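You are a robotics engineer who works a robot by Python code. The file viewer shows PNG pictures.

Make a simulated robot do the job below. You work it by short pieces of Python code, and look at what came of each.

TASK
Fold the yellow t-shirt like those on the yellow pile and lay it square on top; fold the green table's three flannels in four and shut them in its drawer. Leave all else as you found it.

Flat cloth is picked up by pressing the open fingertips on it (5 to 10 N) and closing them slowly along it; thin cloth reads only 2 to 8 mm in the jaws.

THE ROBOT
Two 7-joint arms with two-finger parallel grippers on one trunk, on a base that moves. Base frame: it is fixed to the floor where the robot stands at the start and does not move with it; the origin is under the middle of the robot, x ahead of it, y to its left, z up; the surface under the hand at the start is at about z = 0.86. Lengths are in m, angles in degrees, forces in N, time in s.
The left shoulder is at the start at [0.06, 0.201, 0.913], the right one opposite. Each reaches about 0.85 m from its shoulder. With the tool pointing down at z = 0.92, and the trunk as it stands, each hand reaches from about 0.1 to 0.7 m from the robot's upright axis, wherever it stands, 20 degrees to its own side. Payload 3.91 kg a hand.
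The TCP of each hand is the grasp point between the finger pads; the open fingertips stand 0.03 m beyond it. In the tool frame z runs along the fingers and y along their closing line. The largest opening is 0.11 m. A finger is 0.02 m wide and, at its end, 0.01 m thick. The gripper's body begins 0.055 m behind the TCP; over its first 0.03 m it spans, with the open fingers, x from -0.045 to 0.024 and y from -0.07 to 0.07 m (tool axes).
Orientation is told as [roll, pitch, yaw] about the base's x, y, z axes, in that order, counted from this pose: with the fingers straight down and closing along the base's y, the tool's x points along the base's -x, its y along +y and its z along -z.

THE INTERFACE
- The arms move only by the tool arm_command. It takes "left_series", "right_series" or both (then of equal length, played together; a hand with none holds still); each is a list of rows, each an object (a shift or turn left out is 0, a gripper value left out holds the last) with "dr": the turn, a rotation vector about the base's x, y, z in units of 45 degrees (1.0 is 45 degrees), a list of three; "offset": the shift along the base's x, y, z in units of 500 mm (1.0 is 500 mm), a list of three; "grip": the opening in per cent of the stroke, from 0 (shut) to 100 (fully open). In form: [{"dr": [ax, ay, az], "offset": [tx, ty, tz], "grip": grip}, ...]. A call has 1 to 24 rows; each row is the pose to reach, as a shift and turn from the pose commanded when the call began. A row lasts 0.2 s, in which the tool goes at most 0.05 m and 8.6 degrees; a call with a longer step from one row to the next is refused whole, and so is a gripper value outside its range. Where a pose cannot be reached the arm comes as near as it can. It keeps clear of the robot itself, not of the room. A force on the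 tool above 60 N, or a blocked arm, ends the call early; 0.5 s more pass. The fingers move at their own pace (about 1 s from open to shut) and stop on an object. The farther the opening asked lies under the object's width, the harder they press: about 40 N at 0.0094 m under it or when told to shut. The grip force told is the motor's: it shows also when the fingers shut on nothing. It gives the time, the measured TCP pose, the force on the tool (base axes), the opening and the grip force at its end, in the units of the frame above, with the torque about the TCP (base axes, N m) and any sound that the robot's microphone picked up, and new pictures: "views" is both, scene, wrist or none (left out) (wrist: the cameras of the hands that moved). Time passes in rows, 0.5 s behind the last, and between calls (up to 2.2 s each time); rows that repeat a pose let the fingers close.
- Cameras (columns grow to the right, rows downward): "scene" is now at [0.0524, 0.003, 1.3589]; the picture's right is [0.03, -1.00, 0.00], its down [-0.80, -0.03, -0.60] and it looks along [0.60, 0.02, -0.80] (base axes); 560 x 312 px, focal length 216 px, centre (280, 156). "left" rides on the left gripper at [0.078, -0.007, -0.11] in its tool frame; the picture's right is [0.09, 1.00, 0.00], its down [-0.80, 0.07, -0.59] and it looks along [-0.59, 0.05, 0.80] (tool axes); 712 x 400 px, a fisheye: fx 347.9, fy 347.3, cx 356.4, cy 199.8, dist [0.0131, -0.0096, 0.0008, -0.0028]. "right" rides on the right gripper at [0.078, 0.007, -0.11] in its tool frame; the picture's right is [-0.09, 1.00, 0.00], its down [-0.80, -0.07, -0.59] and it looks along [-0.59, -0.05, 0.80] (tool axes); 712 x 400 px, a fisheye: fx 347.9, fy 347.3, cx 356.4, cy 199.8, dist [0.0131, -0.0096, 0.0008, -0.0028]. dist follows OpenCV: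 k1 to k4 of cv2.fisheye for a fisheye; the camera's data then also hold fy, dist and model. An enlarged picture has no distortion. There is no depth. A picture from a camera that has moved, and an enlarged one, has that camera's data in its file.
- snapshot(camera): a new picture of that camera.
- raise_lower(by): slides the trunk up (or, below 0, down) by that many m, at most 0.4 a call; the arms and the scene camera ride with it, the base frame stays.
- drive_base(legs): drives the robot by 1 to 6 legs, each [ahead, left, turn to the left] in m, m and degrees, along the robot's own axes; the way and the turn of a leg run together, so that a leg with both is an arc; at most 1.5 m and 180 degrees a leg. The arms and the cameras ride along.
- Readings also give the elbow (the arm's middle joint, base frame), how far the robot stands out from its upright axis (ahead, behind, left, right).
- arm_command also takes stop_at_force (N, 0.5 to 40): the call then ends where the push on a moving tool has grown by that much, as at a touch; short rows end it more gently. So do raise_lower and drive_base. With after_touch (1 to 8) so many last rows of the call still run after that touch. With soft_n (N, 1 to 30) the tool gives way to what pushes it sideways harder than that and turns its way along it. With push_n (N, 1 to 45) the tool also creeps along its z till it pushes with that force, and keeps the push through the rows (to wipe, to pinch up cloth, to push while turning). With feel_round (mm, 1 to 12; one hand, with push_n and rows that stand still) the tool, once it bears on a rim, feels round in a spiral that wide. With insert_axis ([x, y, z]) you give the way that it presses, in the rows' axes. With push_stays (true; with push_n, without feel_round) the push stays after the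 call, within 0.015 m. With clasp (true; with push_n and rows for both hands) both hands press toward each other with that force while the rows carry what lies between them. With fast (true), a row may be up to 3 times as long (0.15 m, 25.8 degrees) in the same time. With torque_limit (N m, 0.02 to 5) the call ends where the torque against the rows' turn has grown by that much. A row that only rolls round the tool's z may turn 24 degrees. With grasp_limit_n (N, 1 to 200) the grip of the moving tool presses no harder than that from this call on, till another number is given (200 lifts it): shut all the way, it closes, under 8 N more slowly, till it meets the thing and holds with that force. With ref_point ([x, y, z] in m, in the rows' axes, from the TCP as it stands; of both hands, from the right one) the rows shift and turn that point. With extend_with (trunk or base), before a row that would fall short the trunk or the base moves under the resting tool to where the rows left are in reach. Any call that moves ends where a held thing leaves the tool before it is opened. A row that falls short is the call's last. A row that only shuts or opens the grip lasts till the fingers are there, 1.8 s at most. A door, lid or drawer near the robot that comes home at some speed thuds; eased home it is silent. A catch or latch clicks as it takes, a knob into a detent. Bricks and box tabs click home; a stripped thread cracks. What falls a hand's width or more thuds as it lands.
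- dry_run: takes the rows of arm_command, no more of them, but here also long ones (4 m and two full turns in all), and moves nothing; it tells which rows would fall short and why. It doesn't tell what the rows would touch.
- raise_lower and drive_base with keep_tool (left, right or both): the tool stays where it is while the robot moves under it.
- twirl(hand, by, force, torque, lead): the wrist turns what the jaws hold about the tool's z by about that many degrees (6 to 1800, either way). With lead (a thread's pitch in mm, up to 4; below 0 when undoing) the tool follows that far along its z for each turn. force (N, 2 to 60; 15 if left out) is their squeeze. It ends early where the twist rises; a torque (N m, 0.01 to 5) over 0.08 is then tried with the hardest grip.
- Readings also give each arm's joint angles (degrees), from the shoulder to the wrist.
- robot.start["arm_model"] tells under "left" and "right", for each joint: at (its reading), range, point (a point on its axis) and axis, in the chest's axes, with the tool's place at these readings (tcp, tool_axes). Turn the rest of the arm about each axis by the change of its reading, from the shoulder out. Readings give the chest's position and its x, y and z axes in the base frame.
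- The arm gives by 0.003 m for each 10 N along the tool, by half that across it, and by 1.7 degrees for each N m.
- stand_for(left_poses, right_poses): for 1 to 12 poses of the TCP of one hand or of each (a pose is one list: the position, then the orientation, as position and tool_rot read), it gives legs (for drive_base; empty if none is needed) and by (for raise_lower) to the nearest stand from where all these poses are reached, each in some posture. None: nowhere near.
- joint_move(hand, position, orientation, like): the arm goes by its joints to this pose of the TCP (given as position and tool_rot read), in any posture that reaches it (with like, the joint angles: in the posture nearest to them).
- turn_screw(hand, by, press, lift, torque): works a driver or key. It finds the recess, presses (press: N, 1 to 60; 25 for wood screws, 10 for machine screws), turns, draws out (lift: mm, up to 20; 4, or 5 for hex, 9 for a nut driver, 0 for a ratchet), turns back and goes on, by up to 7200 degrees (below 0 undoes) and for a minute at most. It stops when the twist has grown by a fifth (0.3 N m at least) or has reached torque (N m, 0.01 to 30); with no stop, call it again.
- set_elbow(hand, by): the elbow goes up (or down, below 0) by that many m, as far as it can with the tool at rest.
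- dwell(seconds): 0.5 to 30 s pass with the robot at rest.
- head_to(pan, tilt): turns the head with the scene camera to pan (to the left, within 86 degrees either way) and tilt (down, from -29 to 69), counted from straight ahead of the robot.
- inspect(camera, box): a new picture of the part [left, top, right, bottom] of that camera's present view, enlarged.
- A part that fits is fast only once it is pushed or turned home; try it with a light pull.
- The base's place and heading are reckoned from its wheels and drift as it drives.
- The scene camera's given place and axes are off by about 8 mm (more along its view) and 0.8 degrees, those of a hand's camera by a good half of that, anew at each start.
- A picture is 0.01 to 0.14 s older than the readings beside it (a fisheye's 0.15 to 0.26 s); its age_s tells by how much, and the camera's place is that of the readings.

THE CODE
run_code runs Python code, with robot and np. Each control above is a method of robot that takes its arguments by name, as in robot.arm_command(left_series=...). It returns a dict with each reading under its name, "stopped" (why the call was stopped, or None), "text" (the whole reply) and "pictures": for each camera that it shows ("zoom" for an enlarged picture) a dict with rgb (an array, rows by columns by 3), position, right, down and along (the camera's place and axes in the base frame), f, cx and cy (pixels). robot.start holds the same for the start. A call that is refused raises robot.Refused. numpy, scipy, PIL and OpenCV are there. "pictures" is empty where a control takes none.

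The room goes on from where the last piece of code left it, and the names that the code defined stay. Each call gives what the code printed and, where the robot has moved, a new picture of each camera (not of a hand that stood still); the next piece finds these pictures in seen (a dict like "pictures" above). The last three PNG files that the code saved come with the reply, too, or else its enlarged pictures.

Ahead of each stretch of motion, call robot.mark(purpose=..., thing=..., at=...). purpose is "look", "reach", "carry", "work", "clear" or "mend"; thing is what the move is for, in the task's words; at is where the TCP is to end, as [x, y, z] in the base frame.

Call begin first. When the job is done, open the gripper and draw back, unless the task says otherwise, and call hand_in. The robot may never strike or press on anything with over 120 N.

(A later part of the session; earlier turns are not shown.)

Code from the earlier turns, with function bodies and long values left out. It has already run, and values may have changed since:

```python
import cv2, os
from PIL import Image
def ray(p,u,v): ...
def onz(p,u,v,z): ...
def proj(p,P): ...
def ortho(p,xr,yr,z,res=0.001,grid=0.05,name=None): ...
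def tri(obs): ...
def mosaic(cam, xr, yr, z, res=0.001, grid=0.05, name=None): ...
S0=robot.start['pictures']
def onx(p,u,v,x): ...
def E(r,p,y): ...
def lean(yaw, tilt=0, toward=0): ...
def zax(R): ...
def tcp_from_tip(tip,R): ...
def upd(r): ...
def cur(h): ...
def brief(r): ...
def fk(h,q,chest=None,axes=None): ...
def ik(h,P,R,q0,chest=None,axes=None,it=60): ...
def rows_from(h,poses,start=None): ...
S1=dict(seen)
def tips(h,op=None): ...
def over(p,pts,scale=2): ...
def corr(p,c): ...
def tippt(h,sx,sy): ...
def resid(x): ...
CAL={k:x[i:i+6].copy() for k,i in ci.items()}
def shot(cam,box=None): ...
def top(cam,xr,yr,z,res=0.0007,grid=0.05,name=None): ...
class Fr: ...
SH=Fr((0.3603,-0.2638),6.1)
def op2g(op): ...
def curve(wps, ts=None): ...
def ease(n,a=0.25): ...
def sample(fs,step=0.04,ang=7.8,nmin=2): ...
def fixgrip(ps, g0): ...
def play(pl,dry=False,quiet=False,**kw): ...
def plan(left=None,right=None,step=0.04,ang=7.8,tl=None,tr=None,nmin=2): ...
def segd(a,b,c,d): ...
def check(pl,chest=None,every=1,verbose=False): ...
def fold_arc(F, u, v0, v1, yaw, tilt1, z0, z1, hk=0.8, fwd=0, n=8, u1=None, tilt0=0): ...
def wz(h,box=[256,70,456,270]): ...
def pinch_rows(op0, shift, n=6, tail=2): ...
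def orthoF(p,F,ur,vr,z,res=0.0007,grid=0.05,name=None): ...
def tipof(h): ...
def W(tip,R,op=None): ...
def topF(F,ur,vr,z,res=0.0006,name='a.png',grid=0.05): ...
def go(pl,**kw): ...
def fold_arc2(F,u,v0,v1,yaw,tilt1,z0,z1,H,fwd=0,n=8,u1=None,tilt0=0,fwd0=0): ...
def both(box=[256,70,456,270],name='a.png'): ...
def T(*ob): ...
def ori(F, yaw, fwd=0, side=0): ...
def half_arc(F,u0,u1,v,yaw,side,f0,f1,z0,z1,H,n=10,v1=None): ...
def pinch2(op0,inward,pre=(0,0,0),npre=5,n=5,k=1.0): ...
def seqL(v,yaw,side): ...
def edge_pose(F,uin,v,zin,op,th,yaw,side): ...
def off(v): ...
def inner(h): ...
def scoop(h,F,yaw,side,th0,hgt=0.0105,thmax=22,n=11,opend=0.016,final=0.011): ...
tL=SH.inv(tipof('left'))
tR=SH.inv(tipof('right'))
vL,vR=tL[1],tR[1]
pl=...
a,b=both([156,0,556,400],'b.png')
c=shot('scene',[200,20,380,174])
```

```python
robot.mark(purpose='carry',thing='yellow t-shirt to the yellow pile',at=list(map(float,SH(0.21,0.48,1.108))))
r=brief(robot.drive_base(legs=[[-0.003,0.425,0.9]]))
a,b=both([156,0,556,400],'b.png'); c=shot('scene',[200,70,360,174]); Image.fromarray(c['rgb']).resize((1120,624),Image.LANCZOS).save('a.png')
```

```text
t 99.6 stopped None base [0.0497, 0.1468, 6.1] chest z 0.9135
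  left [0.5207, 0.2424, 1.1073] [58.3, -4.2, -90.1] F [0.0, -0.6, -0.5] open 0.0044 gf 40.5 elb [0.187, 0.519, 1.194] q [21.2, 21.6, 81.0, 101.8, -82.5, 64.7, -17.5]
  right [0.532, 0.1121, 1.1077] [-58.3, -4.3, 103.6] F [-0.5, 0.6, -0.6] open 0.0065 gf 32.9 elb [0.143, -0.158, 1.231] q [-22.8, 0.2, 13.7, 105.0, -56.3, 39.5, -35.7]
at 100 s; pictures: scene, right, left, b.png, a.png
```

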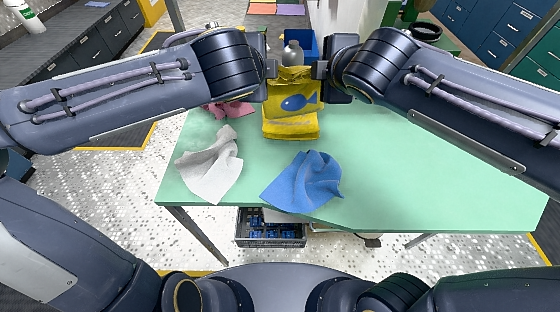

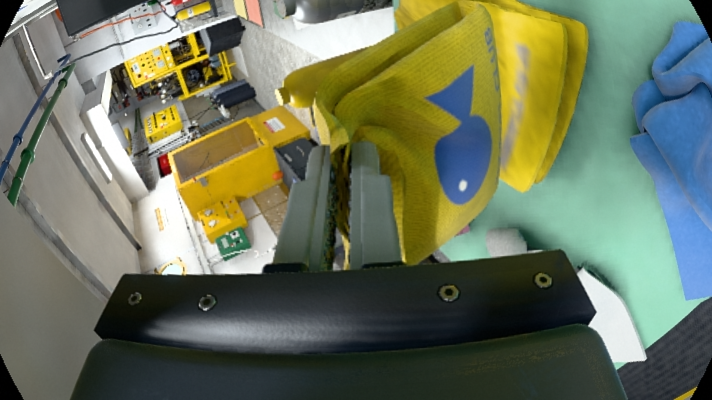

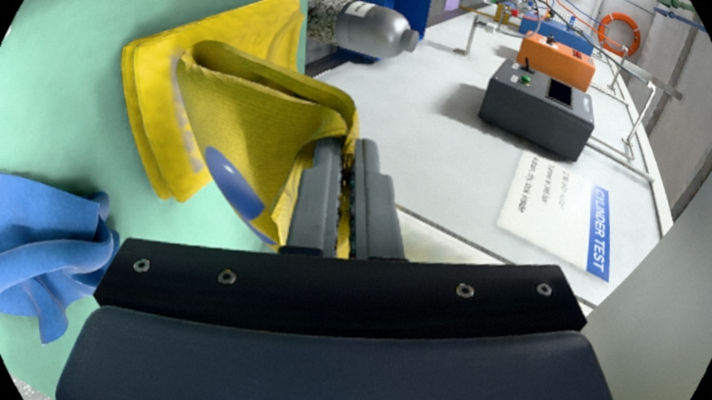

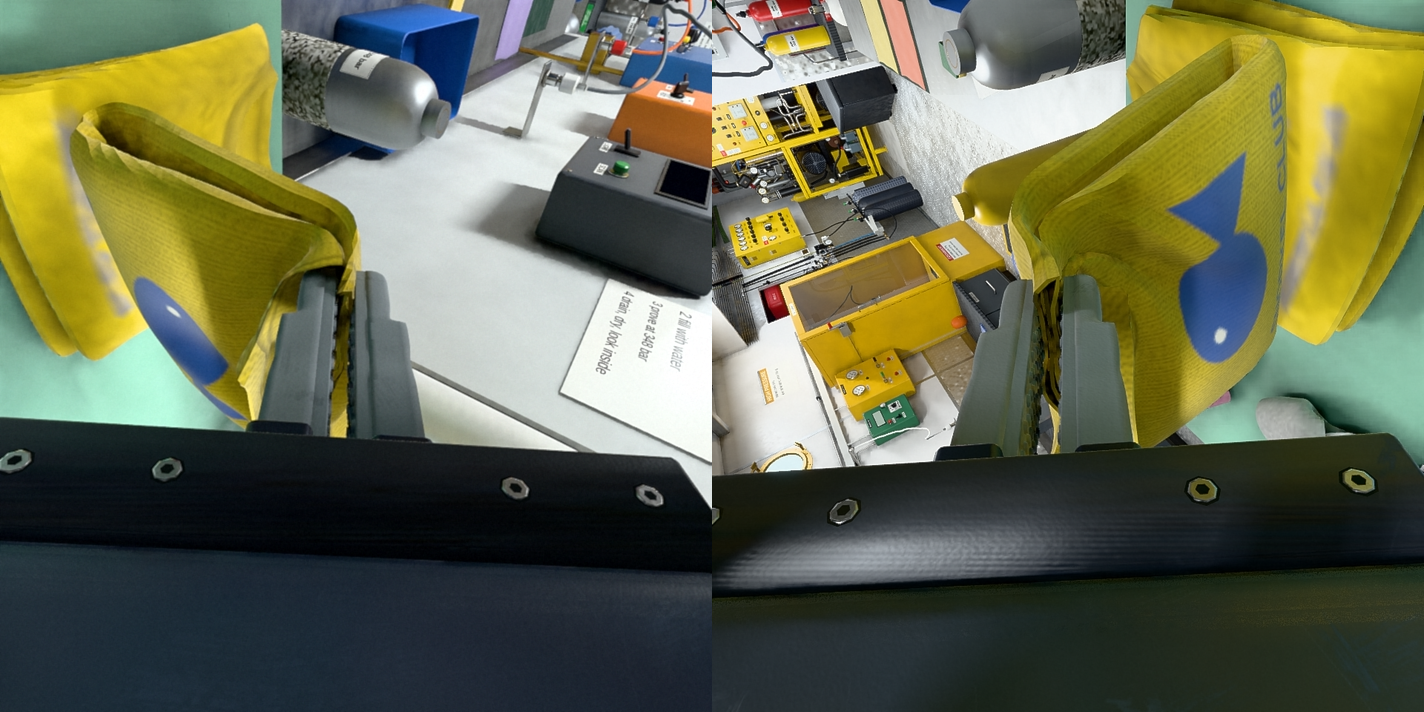

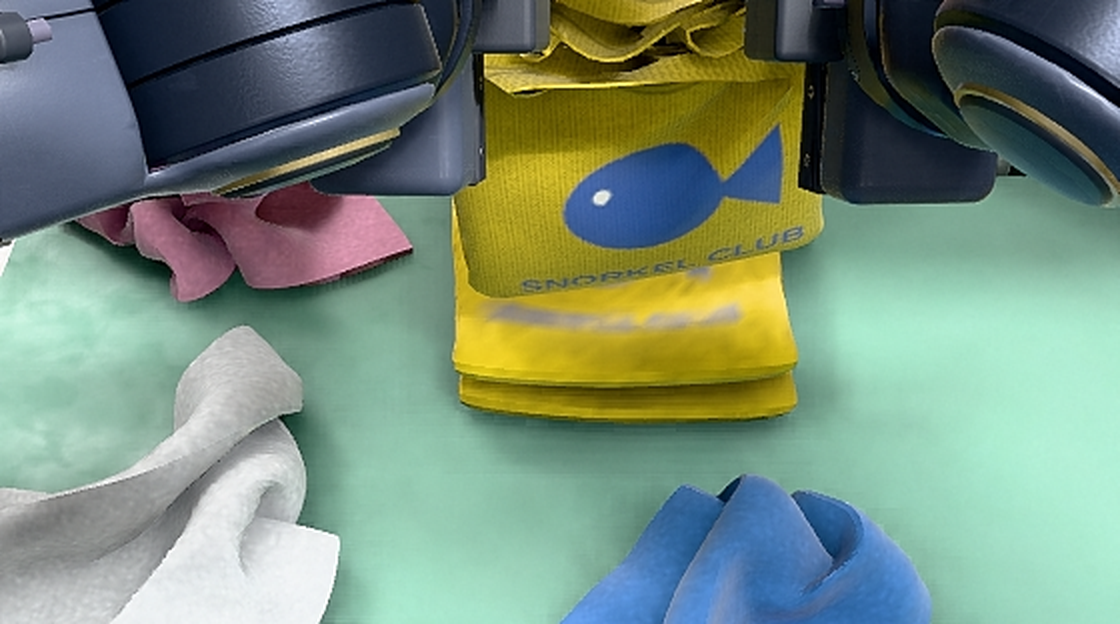

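```python
pl_=shot('left');pr_=shot('right')
print('pile near left, near right, near mid',SH.inv(onz(c,453/2,358/2,0.893)),SH.inv(onz(c,798/2,362/2,0.893)),SH.inv(onz(c,625/2,377/2,0.893)))
T((c,453/2,358/2),(pl_,134,42),(pr_,522,192))
T((c,798/2,362/2),(pl_,181,201),(pr_,567,30))
print('far left',SH.inv(onz(a,263,25,0.893)))
T((c,472/2,295/2),(a,75,135))
T((c,821/2,238/2),(b,1270-712,40))
print(SH.inv(tipof('left')),tipof('left')[2],SH.inv(tipof('right')),tipof('right')[2])
Image.fromarray(np.hstack([orthoF(p,SH,(0.15,0.5),(0.25,0.6),0.893,res=0.0007) for p in(pl_,c,pr_)])).save('a.png')
```

```text
pile near left, near right, near mid [0.248  0.4992] [0.2467 0.3269] [0.2356 0.4136]
[0.241  0.5004] 0.896 [array([-1.7,  2.9]), array([4.4, 1.6]), array([0.3, 0.7])]
[0.2405 0.33  ] 0.897 [array([-1.9,  1.6]), array([-1.1,  1.9]), array([-3.8, -1.9])]
far left [0.4326 0.5058]
[0.2545 0.487 ] 0.9314 [array([ 1.2, -1.6]), array([-4.6, -2.6])]
[0.2844 0.3197] 0.9422 [array([-0.6, -1.5]), array([ 3.7, -1.9])]
[0.2385 0.4824] 1.0915781854504376 [0.2358 0.36  ] 1.091980224443855
at 100 s; pictures: a.png
```

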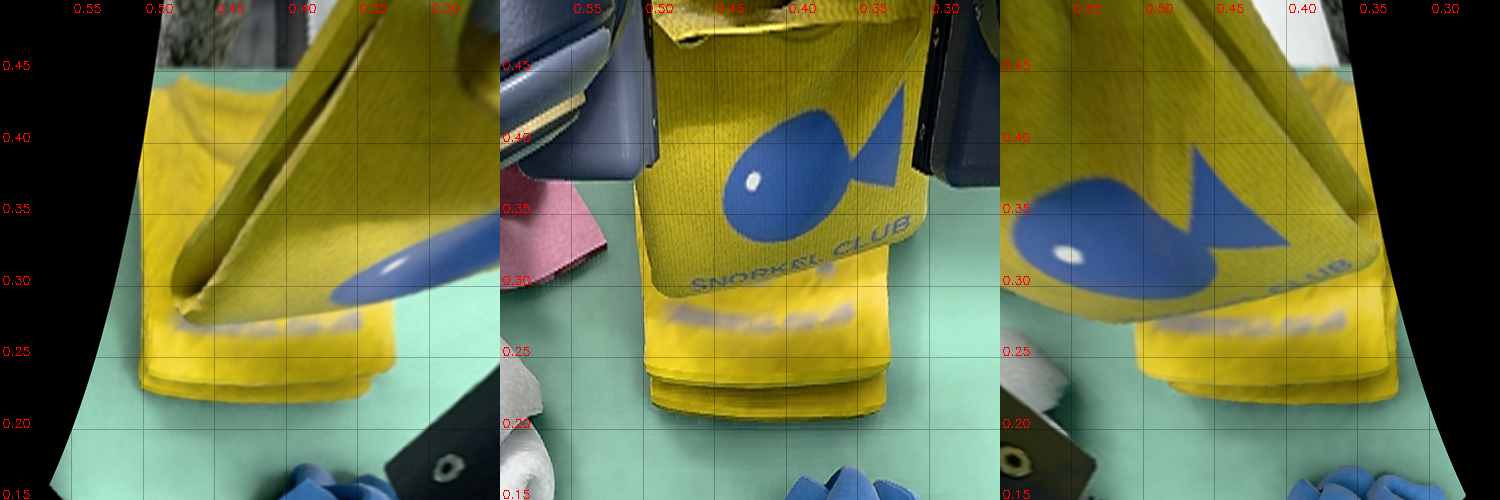

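```python
sc=shot('scene'); s0=corr(S0['scene'],CAL['scene'])
print('cylinders'); T((s0,241,34),(sc,292,43)); T((s0,190,23),(corr(S1['scene'],CAL['scene']),140,32)) 
vl,vr=0.480,0.3585
way=[(0.205,1.075,56),(0.205,1.048,52),(0.262,1.043,41),(0.322,1.015,29),(0.366,0.975,17),(0.392,0.932,8)]
L=[];Rr=[]
for (u,z,th),(du,dz) in zip(way,[(-0.016,-0.009),(-0.018,-0.011),(-0.016,-0.011),(-0.014,-0.008),(-0.013,-0.004),(-0.012,0)]):
    L.append(W(SH(u,vl,z),ori(SH,-90,th,-8))); Rr.append(W(SH(u+du,vr,z+dz),ori(SH,90,th,8)))
tt=[0,1.1,1.9,3.3,4.8,6.3,7.8]
pl=plan(left=L,right=Rr,tl=tt,tr=tt,step=0.024,ang=4.5)
check(pl); t=play(pl,dry=True)
```

```text
cylinders
[0.7099 0.3983] 0.9363 [array([-0.1,  0.6]), array([ 0.1, -0.6])]
[0.7878 0.6208] 0.9502 [array([0.5, 1.6]), array([-0.7, -1.7])]
n 25 L err/top/ext [0.0002 1.2228 0.6315] R [0.0001 1.2145 0.6124] arm gap 0.14981598308556002
dry: every row is in reach
at 100 s; pictures: scene
```

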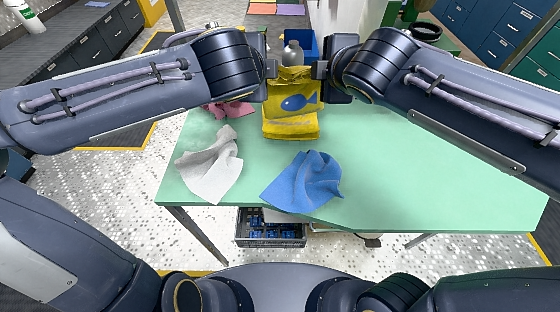

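```python
robot.mark(purpose='carry',thing='yellow t-shirt onto the yellow pile',at=list(map(float,L[-1][0])))
r=go(pl)
a,b=both([106,0,606,400],'b.png'); c=shot('scene',[235,80,345,150]); Image.fromarray(c['rgb']).resize((1120,624),Image.LANCZOS).save('c.png')
Image.fromarray(np.hstack([orthoF(p,SH,(0.15,0.5),(0.25,0.6),0.9,res=0.0007) for p in(shot('left'),c,shot('right'))])).save('a.png')
```

```text
dry: every row is in reach
t 105.9 stopped None base [0.0496, 0.1467, 6.1] chest z 0.9139
  left [0.6955, 0.2587, 0.9613] [8.1, -8.0, -85.0] F [-0.3, 0.1, 0.2] open 0.0041 gf 39.4 elb [0.389, 0.398, 1.062] q [-8.0, 65.2, 60.6, 28.7, -67.6, 98.1, -61.0]
  right [0.6964, 0.1286, 0.9613] [-8.2, -7.8, 97.4] F [-0.1, 0.5, 1.5] open 0.0065 gf 33.0 elb [0.387, -0.036, 1.133] q [-12.4, 51.0, 11.9, 40.7, -23.3, 85.3, -71.4]
  > left joints allow a turn about the tool's z of: [110.0, -230.0]
  > right joints allow a turn about the tool's z of: [260.0, -100.0]
at 106 s; pictures: scene, right, left, b.png, c.png, a.png
```

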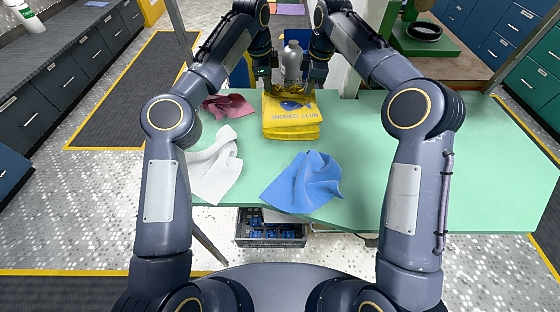

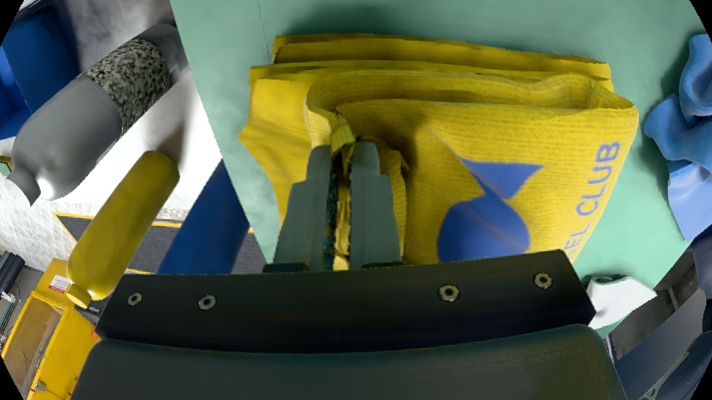

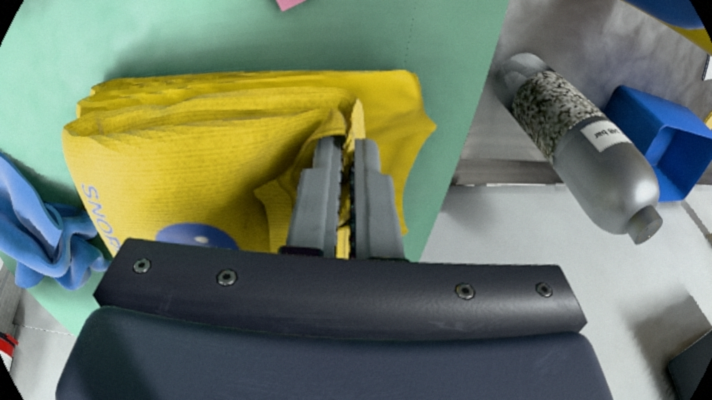

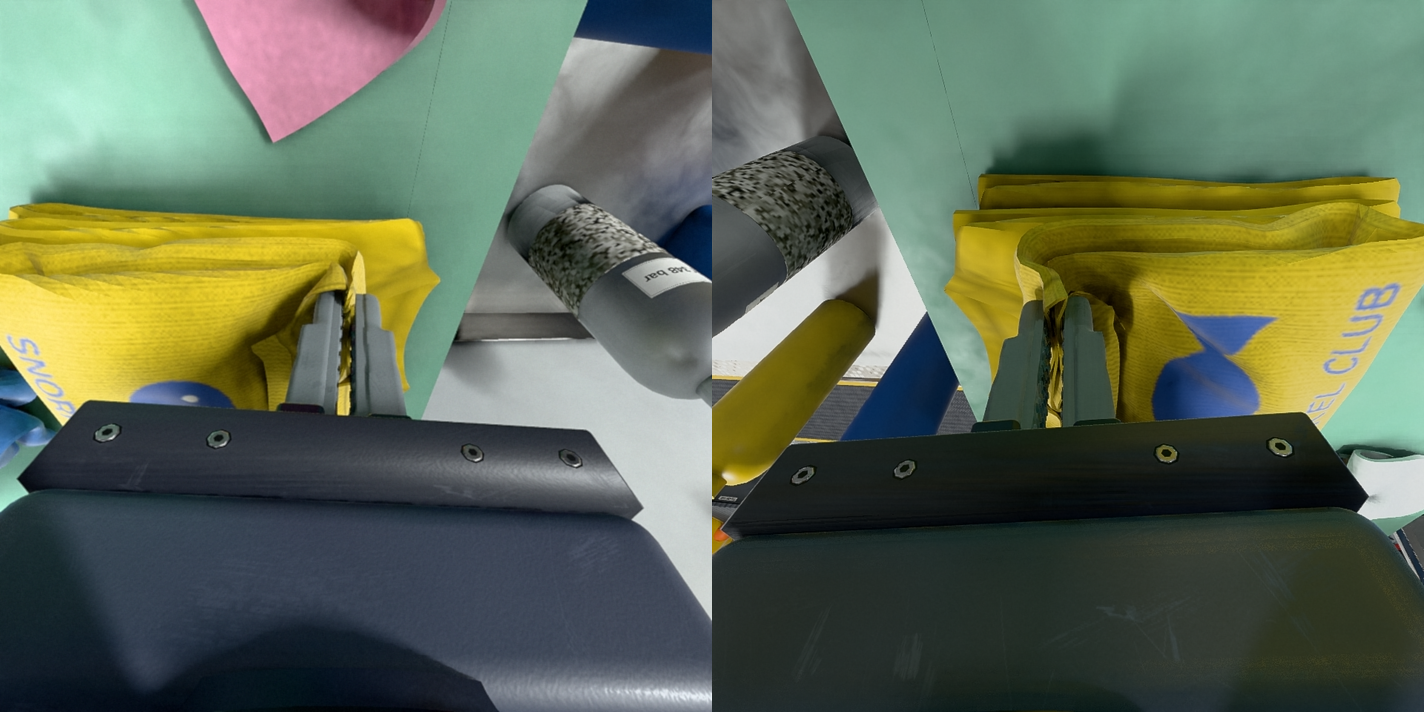

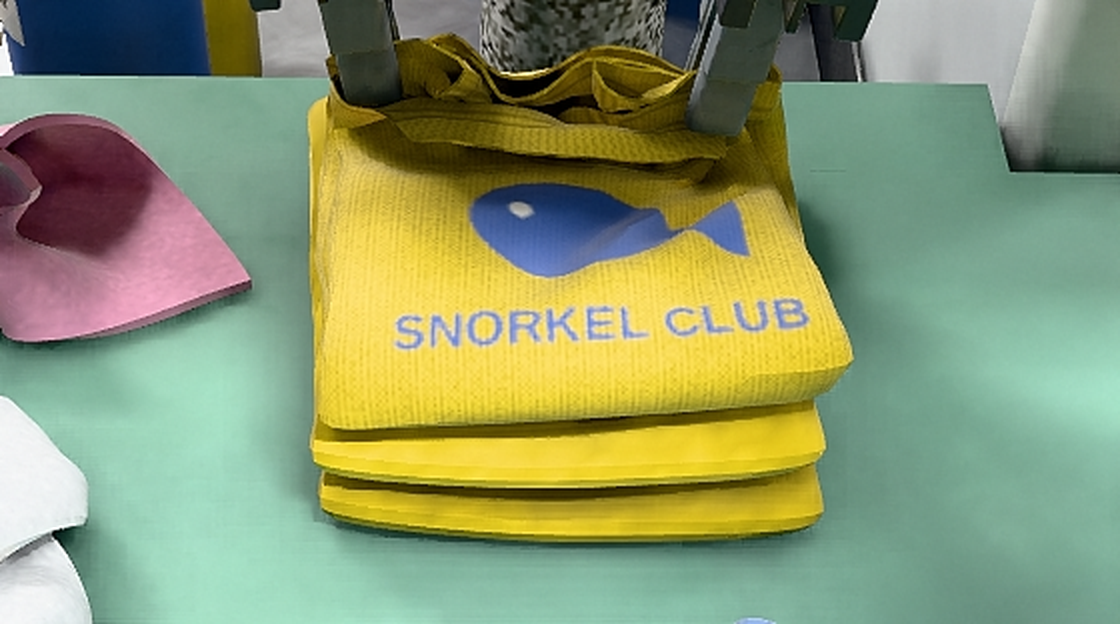

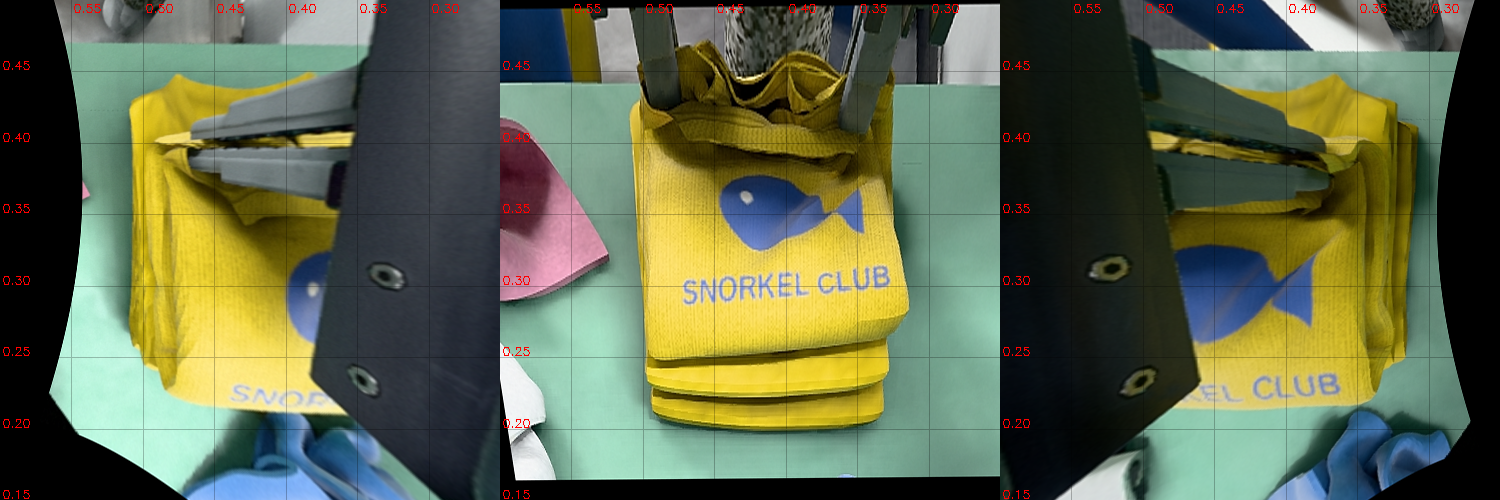

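```python
def seq2(u,v,yaw,side):
    o=lambda f:ori(SH,yaw,f,side)
    return [W(SH(u,v,0.928),o(8)),W(SH(u,v,0.927),o(8),0.022),W(SH(u,v,0.929),o(8)),W(SH(u+0.006,v,0.932),o(9.5)),W(SH(u+0.018,v,0.932),o(12.5)),W(SH(u+0.03,v,0.932),o(15.5)),W(SH(u+0.038,v,0.94),o(18)),W(SH(u+0.036,v,0.96),o(19))]
rel={'left':seq2(0.392,vl,-90,-8),'right':seq2(0.382,vr,90,8)}
fl=curve([rel['left'][-1][:2],W(SH(0.385,vl+0.012,0.99),ori(SH,-90,18,-8)),W(SH(0.30,vl+0.05,0.99),ori(SH,-90,18,-8))]); fr_=curve([rel['right'][-1][:2],W(SH(0.375,vr-0.012,0.99),ori(SH,90,18,8)),W(SH(0.30,vr-0.05,0.99),ori(SH,90,18,8))])
s2=sample({'left':fl,'right':fr_},step=0.04)
pl={h:rel[h]+s2[h] for h in rel}
check(pl)
robot.mark(purpose='clear',thing='yellow t-shirt',at=list(map(float,pl['right'][-1][0])))
r=go(pl)
a,b=both([106,0,606,400],'b.png'); c=shot('scene',[235,80,345,150]); Image.fromarray(c['rgb']).resize((1120,624),Image.LANCZOS).save('c.png')
```

```text
n 13 L err/top/ext [0.0001 1.2113 0.6307] R [0.0001 1.2114 0.6136] arm gap 0.14966906423136608
dry: every row is in reach
t 109.1 stopped None base [0.0496, 0.1466, 6.1] chest z 0.9134
  left [0.5927, 0.299, 1.0182] [18.0, -7.6, -86.4] F [-0.2, 0.0, 0.2] open 0.0221 gf 0.0 elb [0.299, 0.516, 1.124] q [13.8, 43.8, 70.9, 70.5, -61.8, 88.4, -45.2]
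  right [0.6173, 0.0701, 1.0179] [-18.1, -7.5, 98.4] F [0.4, -0.1, 0.1] open 0.0224 gf 0.0 elb [0.28, -0.111, 1.209] q [-9.4, 25.2, 12.0, 72.1, -23.1, 71.0, -69.4]
  > left joints allow a turn about the tool's z of: [130.0, -230.0]
  > right joints allow a turn about the tool's z of: [290.0, -110.0]
at 109 s; pictures: scene, right, left, b.png, c.png
```

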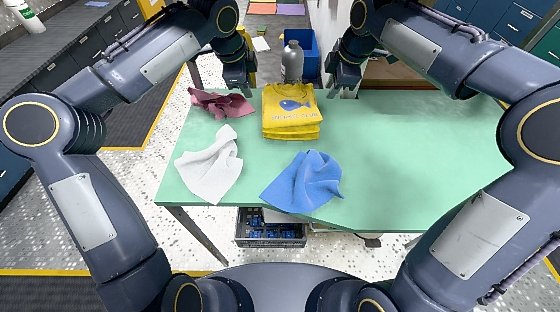

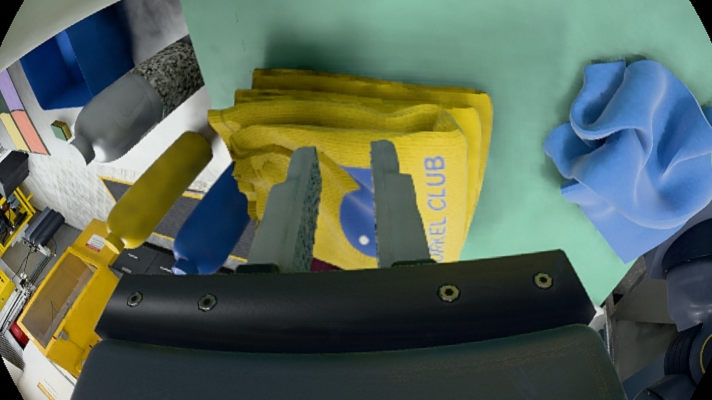

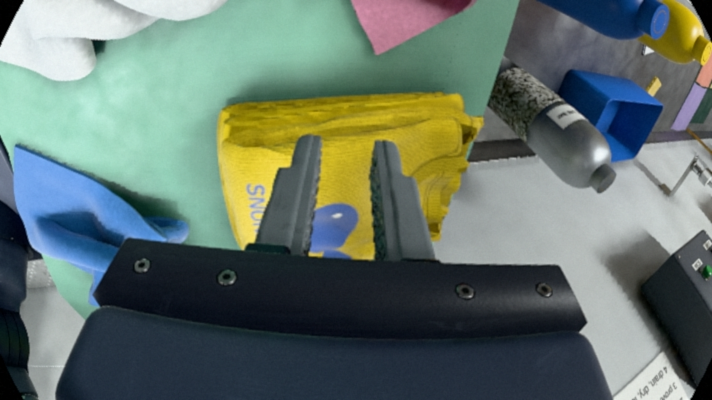

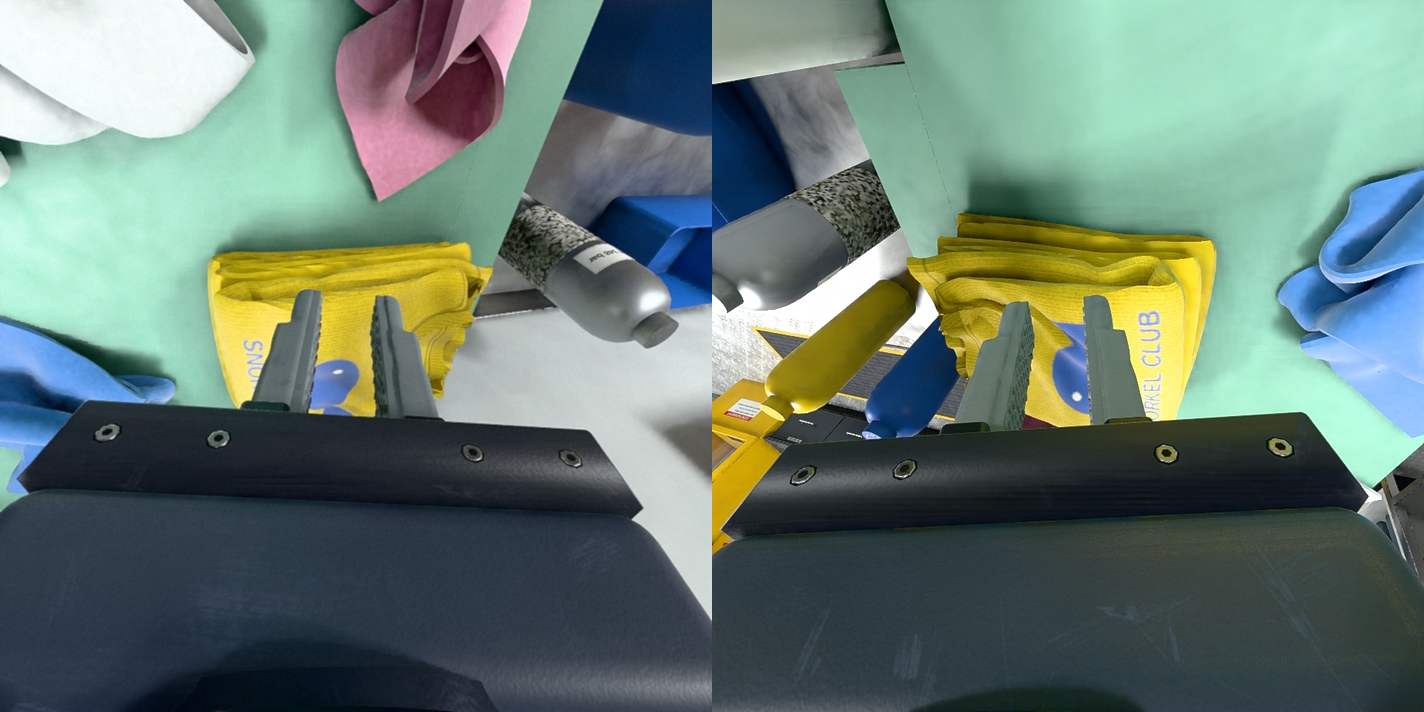

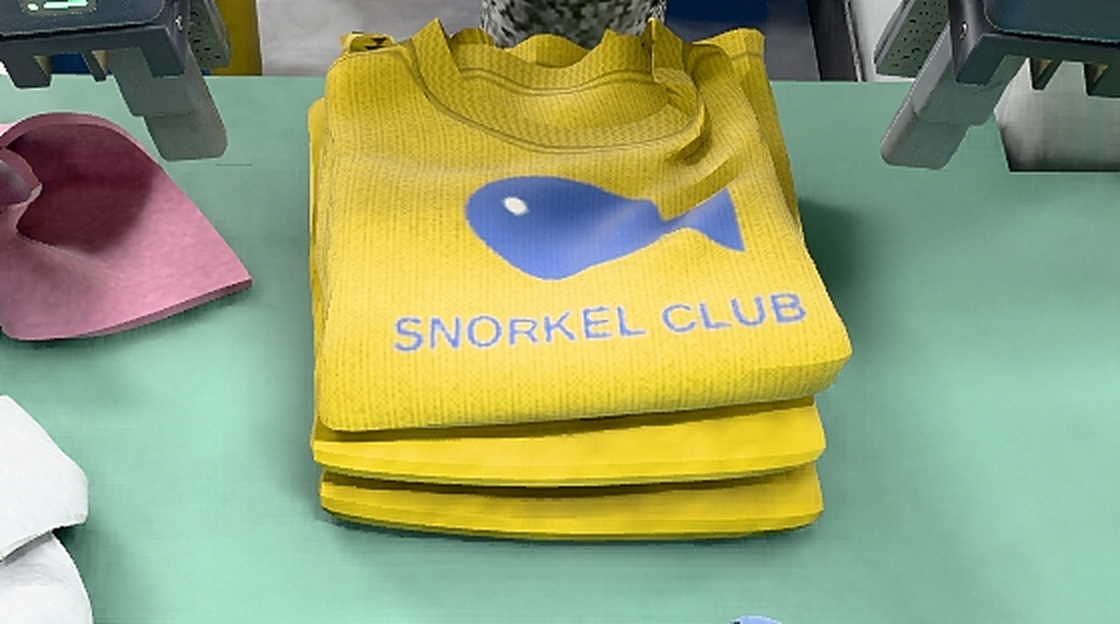

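```python
a=shot('left',[330,80,500,250]); b=shot('right',[190,70,360,240]); Image.fromarray(np.hstack([a['rgb'],b['rgb']])).save('b.png')
Image.fromarray(np.hstack([orthoF(p,SH,(0.15,0.5),(0.25,0.6),0.915,res=0.0007) for p in(shot('left'),c,shot('right'))])).save('a.png')
```

```text
at 109 s; pictures: b.png, a.png
```

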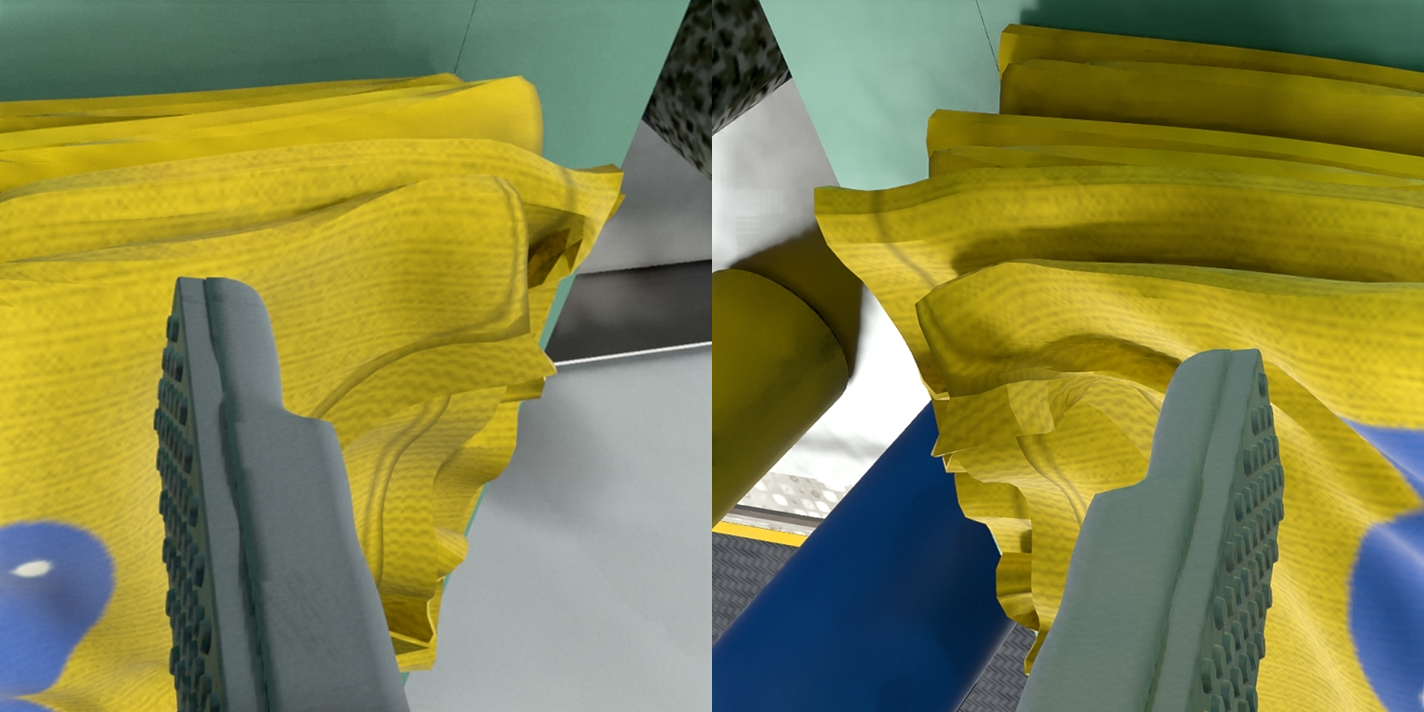

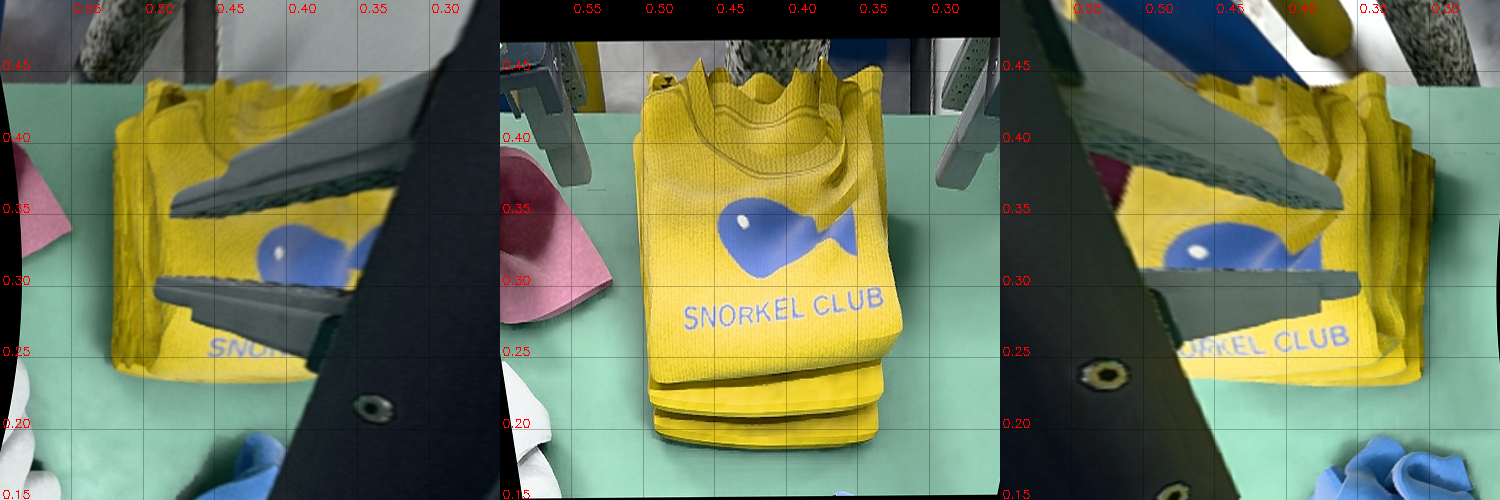

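```python
pl_=shot('left');pr_=shot('right')
print('eye');T((c,516/2,205/2),(a,32,570),(pr_,364,240))
print('collar L');T((c,437/2,20/2),(a,553,370))
print('collar R');T((c,655/2,20/2),(b,934-712,457))
print('shoulder L');T((c,330/2,68/2),(a,505,178))
print('hem R');T((c,760/2,32/2),(b,816-712,190))
print('tail');T((c,744/2,250/2),(pr_,331,163))
print('B');T((c,803/2,305/2),(pr_,434,156))
print('near right');T((c,850/2,352/2),(pr_,457,137))
print('near left');T((c,322/2,395/2),(pl_,222,143))
```

```text
eye
[0.3153 0.4309] 0.9385 [array([-0.2,  0.9]), array([-1.3,  1.2]), array([-0.9,  0.2])]
collar L
[0.4304 0.4598] 0.9324 [array([-0.4,  1.5]), array([3.8, 3.3])]
collar R
[0.4216 0.3782] 0.9398 [array([0. , 0.3]), array([-0.7,  0.4])]
shoulder L
[0.4111 0.5005] 0.9229 [array([-1.5,  3.3]), array([9.5, 9.9])]
hem R
[0.4498 0.3332] 0.9141 [array([0.5, 2.5]), array([-7.3,  5.3])]
tail
[0.3277 0.3553] 0.9237 [array([ -6.3, -15.3]), array([ 12.4, -10.8])]
B
[0.2642 0.3384] 0.9399 [array([0.9, 1.3]), array([-1.1,  1.2])]
near right
[0.2508 0.3251] 0.9342 [array([-1., -1.]), array([ 1.1, -1.2])]
near left
[0.2404 0.4955] 0.9203 [array([-3. ,  2.8]), array([2.5, 3.2])]
at 109 s; pictures: none, as the robot has not moved
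```

```python
cb=shot('scene',[245,142,365,220]); cg=shot('scene',[150,118,280,210]); cp=shot('scene',[175,78,270,128])
for n,p in(('a',cb),('b',cg),('c',cp)): Image.fromarray(p['rgb']).resize((1120,624),Image.LANCZOS).save(n+'.png')
```

```text
at 109 s; pictures: a.png, b.png, c.png
```

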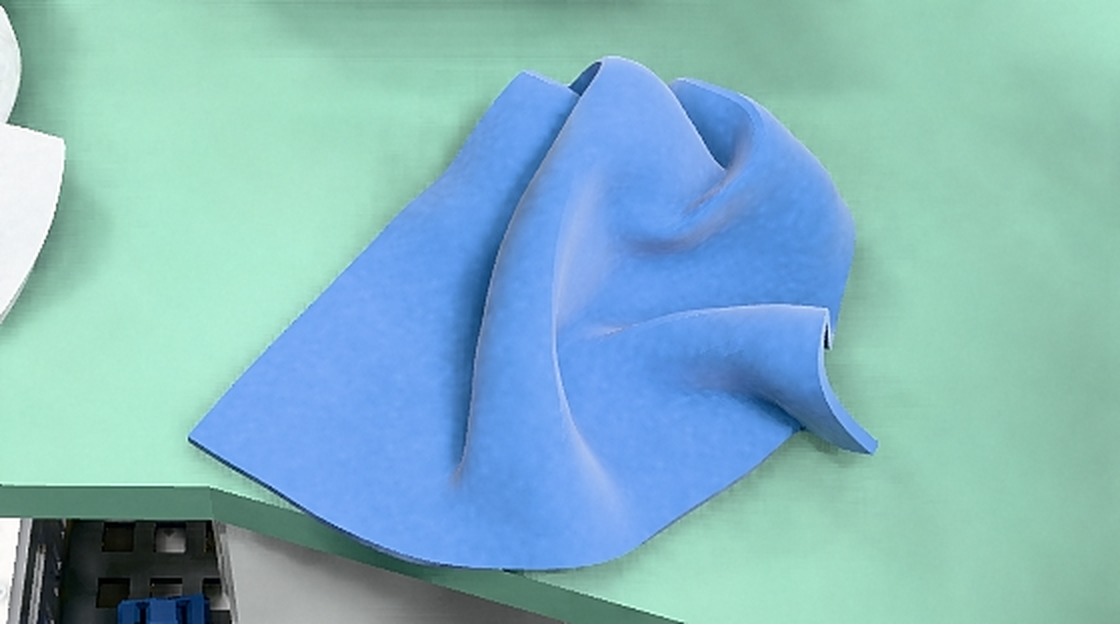

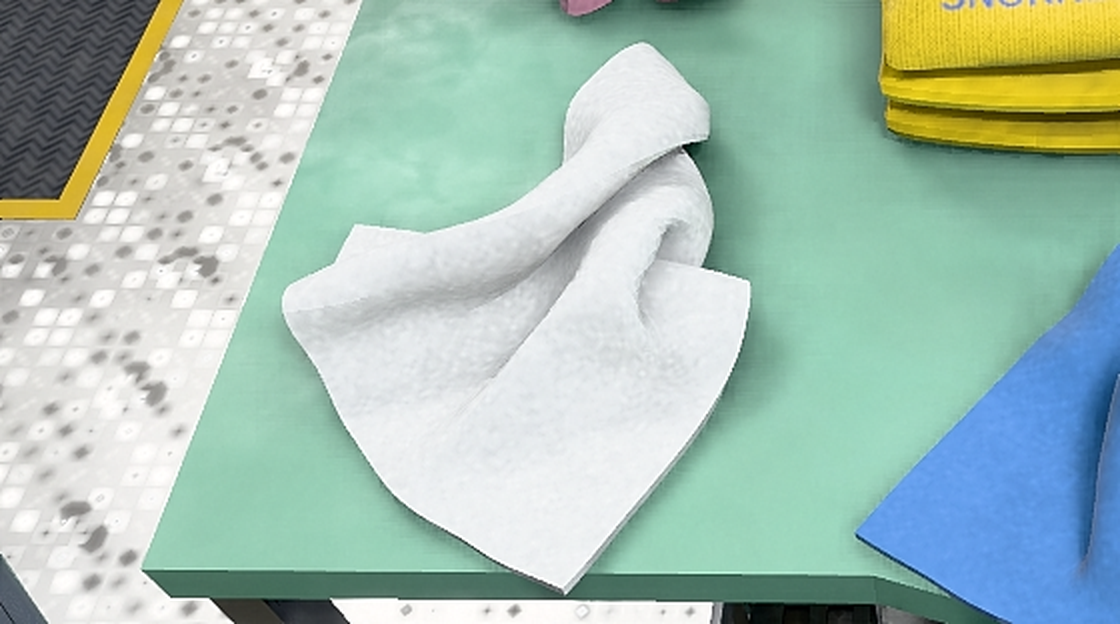

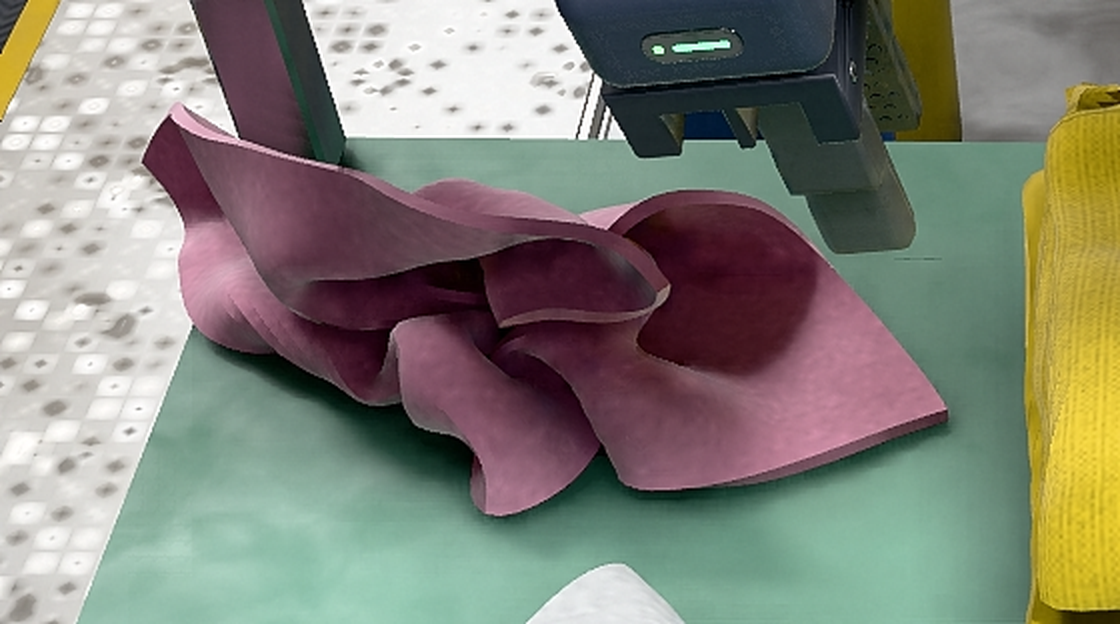

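```python
b=shot('right',[520,40,712,280]); a=shot('left',[0,120,210,320]); Image.fromarray(np.hstack([a['rgb'],b['rgb']])).save('b.png')
orthoF(cb,SH,(-0.05,0.22),(0.22,0.52),0.865,res=0.0004,name='a.png');
```

```text
at 109 s; pictures: b.png, a.png
```

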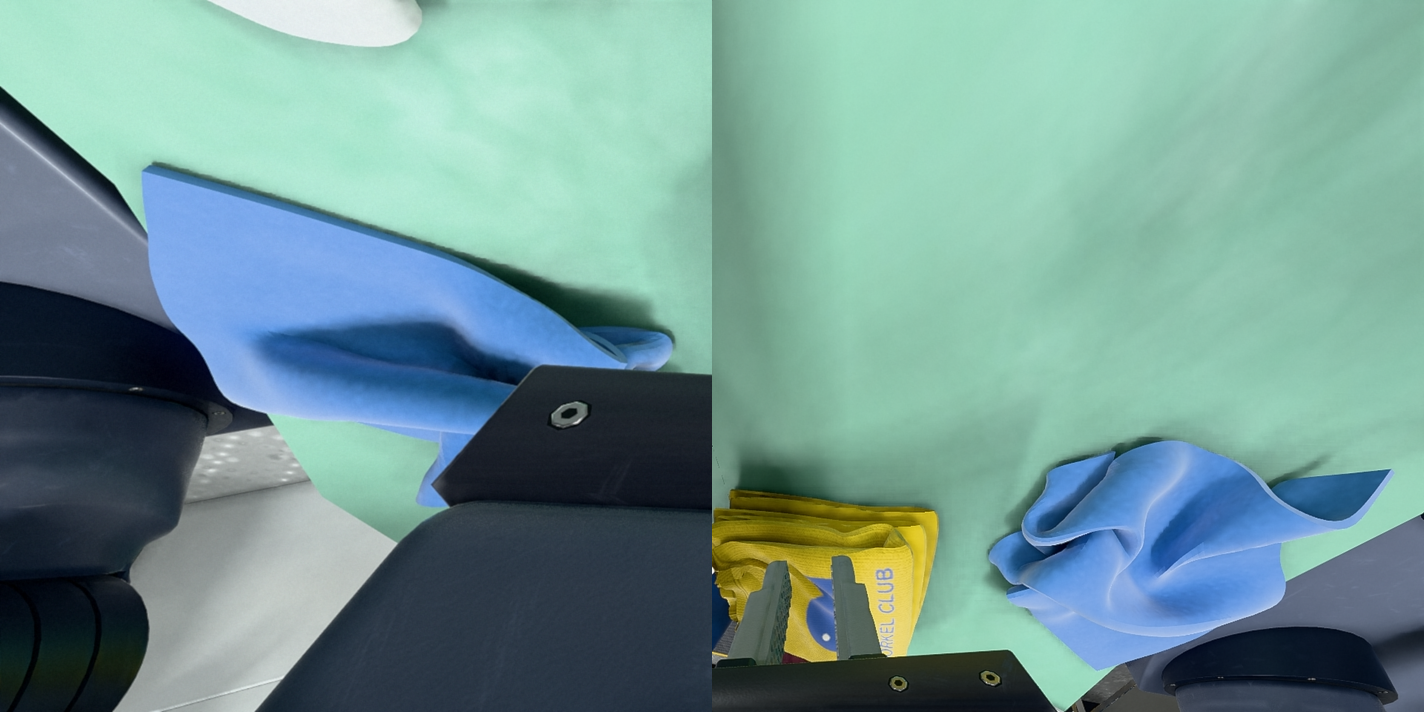

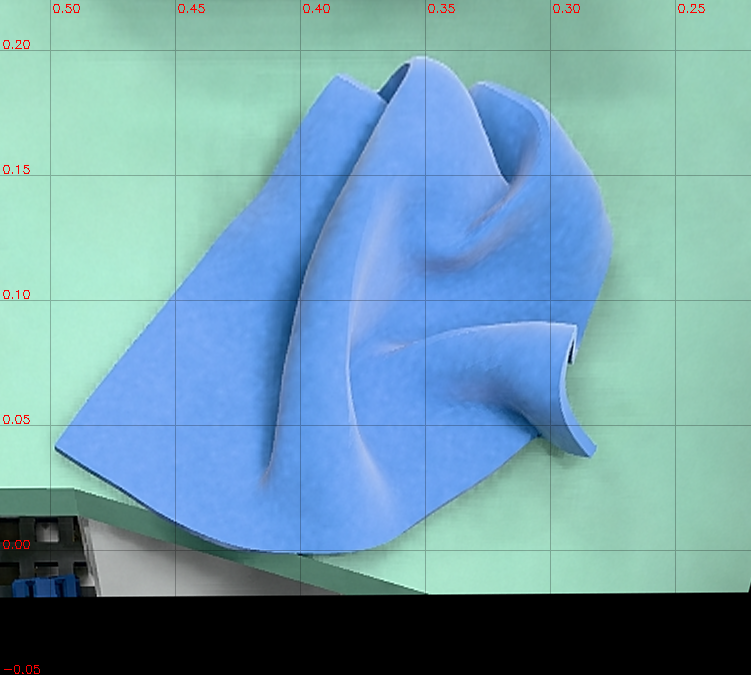

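```python
print('D');Dp=T((cb,875/2,447/2),(b,1393-712,469))
print('A');Ap=T((cb,190/2,438/2),(a,143,170),(b,1098-712,669))
print('ridge');T((cb,826/2,312/2),(b,1290-712,508))
print('foot',SH.inv(onz(b,1283-712,482,0.863)),SH.inv(onz(cb,800/2,428/2,0.863)))
print('C?');T((cb,680/2,80/2),(b,1032-712,540))
pat=SH(0.328,0.428,0.948)
pl=plan(left=[W(SH(0.32,0.445,0.985),ori(SH,-15,5,0),0.045),W(pat,ori(SH,0,0,0),0.045)],right=[W(SH(0.1,0.2,0.99),ori(SH,75,5,3)),W(SH(0.07,0.2,0.985),ori(SH,70,0,0))],tl=[0,0.8,1],tr=[0,0.8,1])
check(pl); t=play(pl,dry=True)
```

```text
D
[0.0296 0.2882] 0.8847 [array([1.8, 0.6]), array([-4.1,  2. ])]
A
[0.04   0.4976] 0.8655 [array([-0.1,  1.6]), array([3.8, 1.6]), array([-0.7,  0.7])]
ridge
[0.0657 0.3013] 0.9027 [array([1.4, 0.6]), array([-2.8,  1.5])]
foot [0.0437 0.3023] [0.0472 0.3048]
C?
[0.165  0.3348] 0.8922 [array([-0.3, -0.2]), array([ 0.3, -0.2])]
n 16 L err/top/ext [0.0001 1.2192 0.6353] R [0.0002 1.2239 0.5233] arm gap 0.2508217595100828
dry: every row is in reach
at 109 s; pictures: scene
```

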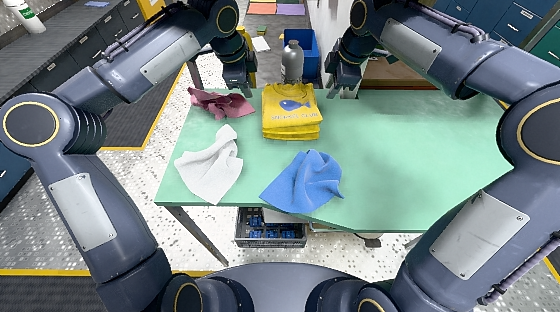

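```python
pl=plan(left=[W(SH(0.315,0.445,0.978),ori(SH,-15,11,0),0.045),W(SH(0.326,0.428,0.945),ori(SH,0,8,0),0.045)],right=[W(SH(0.1,0.2,0.99),ori(SH,75,5,3)),W(SH(0.07,0.2,0.985),ori(SH,70,0,0))],tl=[0,0.8,1],tr=[0,0.8,1])
check(pl)
robot.mark(purpose='work',thing='yellow t-shirt: pat it flat on the pile',at=list(map(float,SH(0.326,0.428,0.945))))
r=go(pl,quiet=True)
p0,R_=cur('left'); zl=zax(R_)
r=brief(robot.arm_command(left_series=[{'offset':off(zl*d)} for d in(0.005,0.010,0.014,0.017)]+[{'offset':off(zl*0.017)}]*7,push_n=6))
print(tipof('left'))
c=shot('scene',[235,80,345,150]); Image.fromarray(c['rgb']).resize((1120,624),Image.LANCZOS).save('c.png')
```

```text
n 16 L err/top/ext [0.0002 1.2129 0.6043] R [0.0002 1.2239 0.5233] arm gap 0.25090509310275244
dry: every row is in reach
t 115.8 stopped None base [0.0496, 0.1467, 6.1] chest z 0.9136
  left [0.6385, 0.1963, 0.945] [0.3, -7.9, 6.0] F [-2.0, 0.4, 4.7] open 0.0456 gf 0.0 elb [0.372, 0.388, 1.094] q [-12.0, 59.9, 49.5, 47.5, -61.1, 94.6, 44.8]
  right [0.4079, -0.0574, 1.0155] [0.1, -0.3, 76.1] F [-0.1, -0.2, 0.3] open 0.0224 gf 0.0 elb [0.112, -0.163, 1.23] q [-2.7, -5.1, 9.6, 101.0, -18.4, 88.3, -56.5]
  > left joints allow a turn about the tool's z of: [220.0, -130.0]
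[0.6426 0.1969 0.9153]
at 116 s; pictures: scene, right, left, c.png
```

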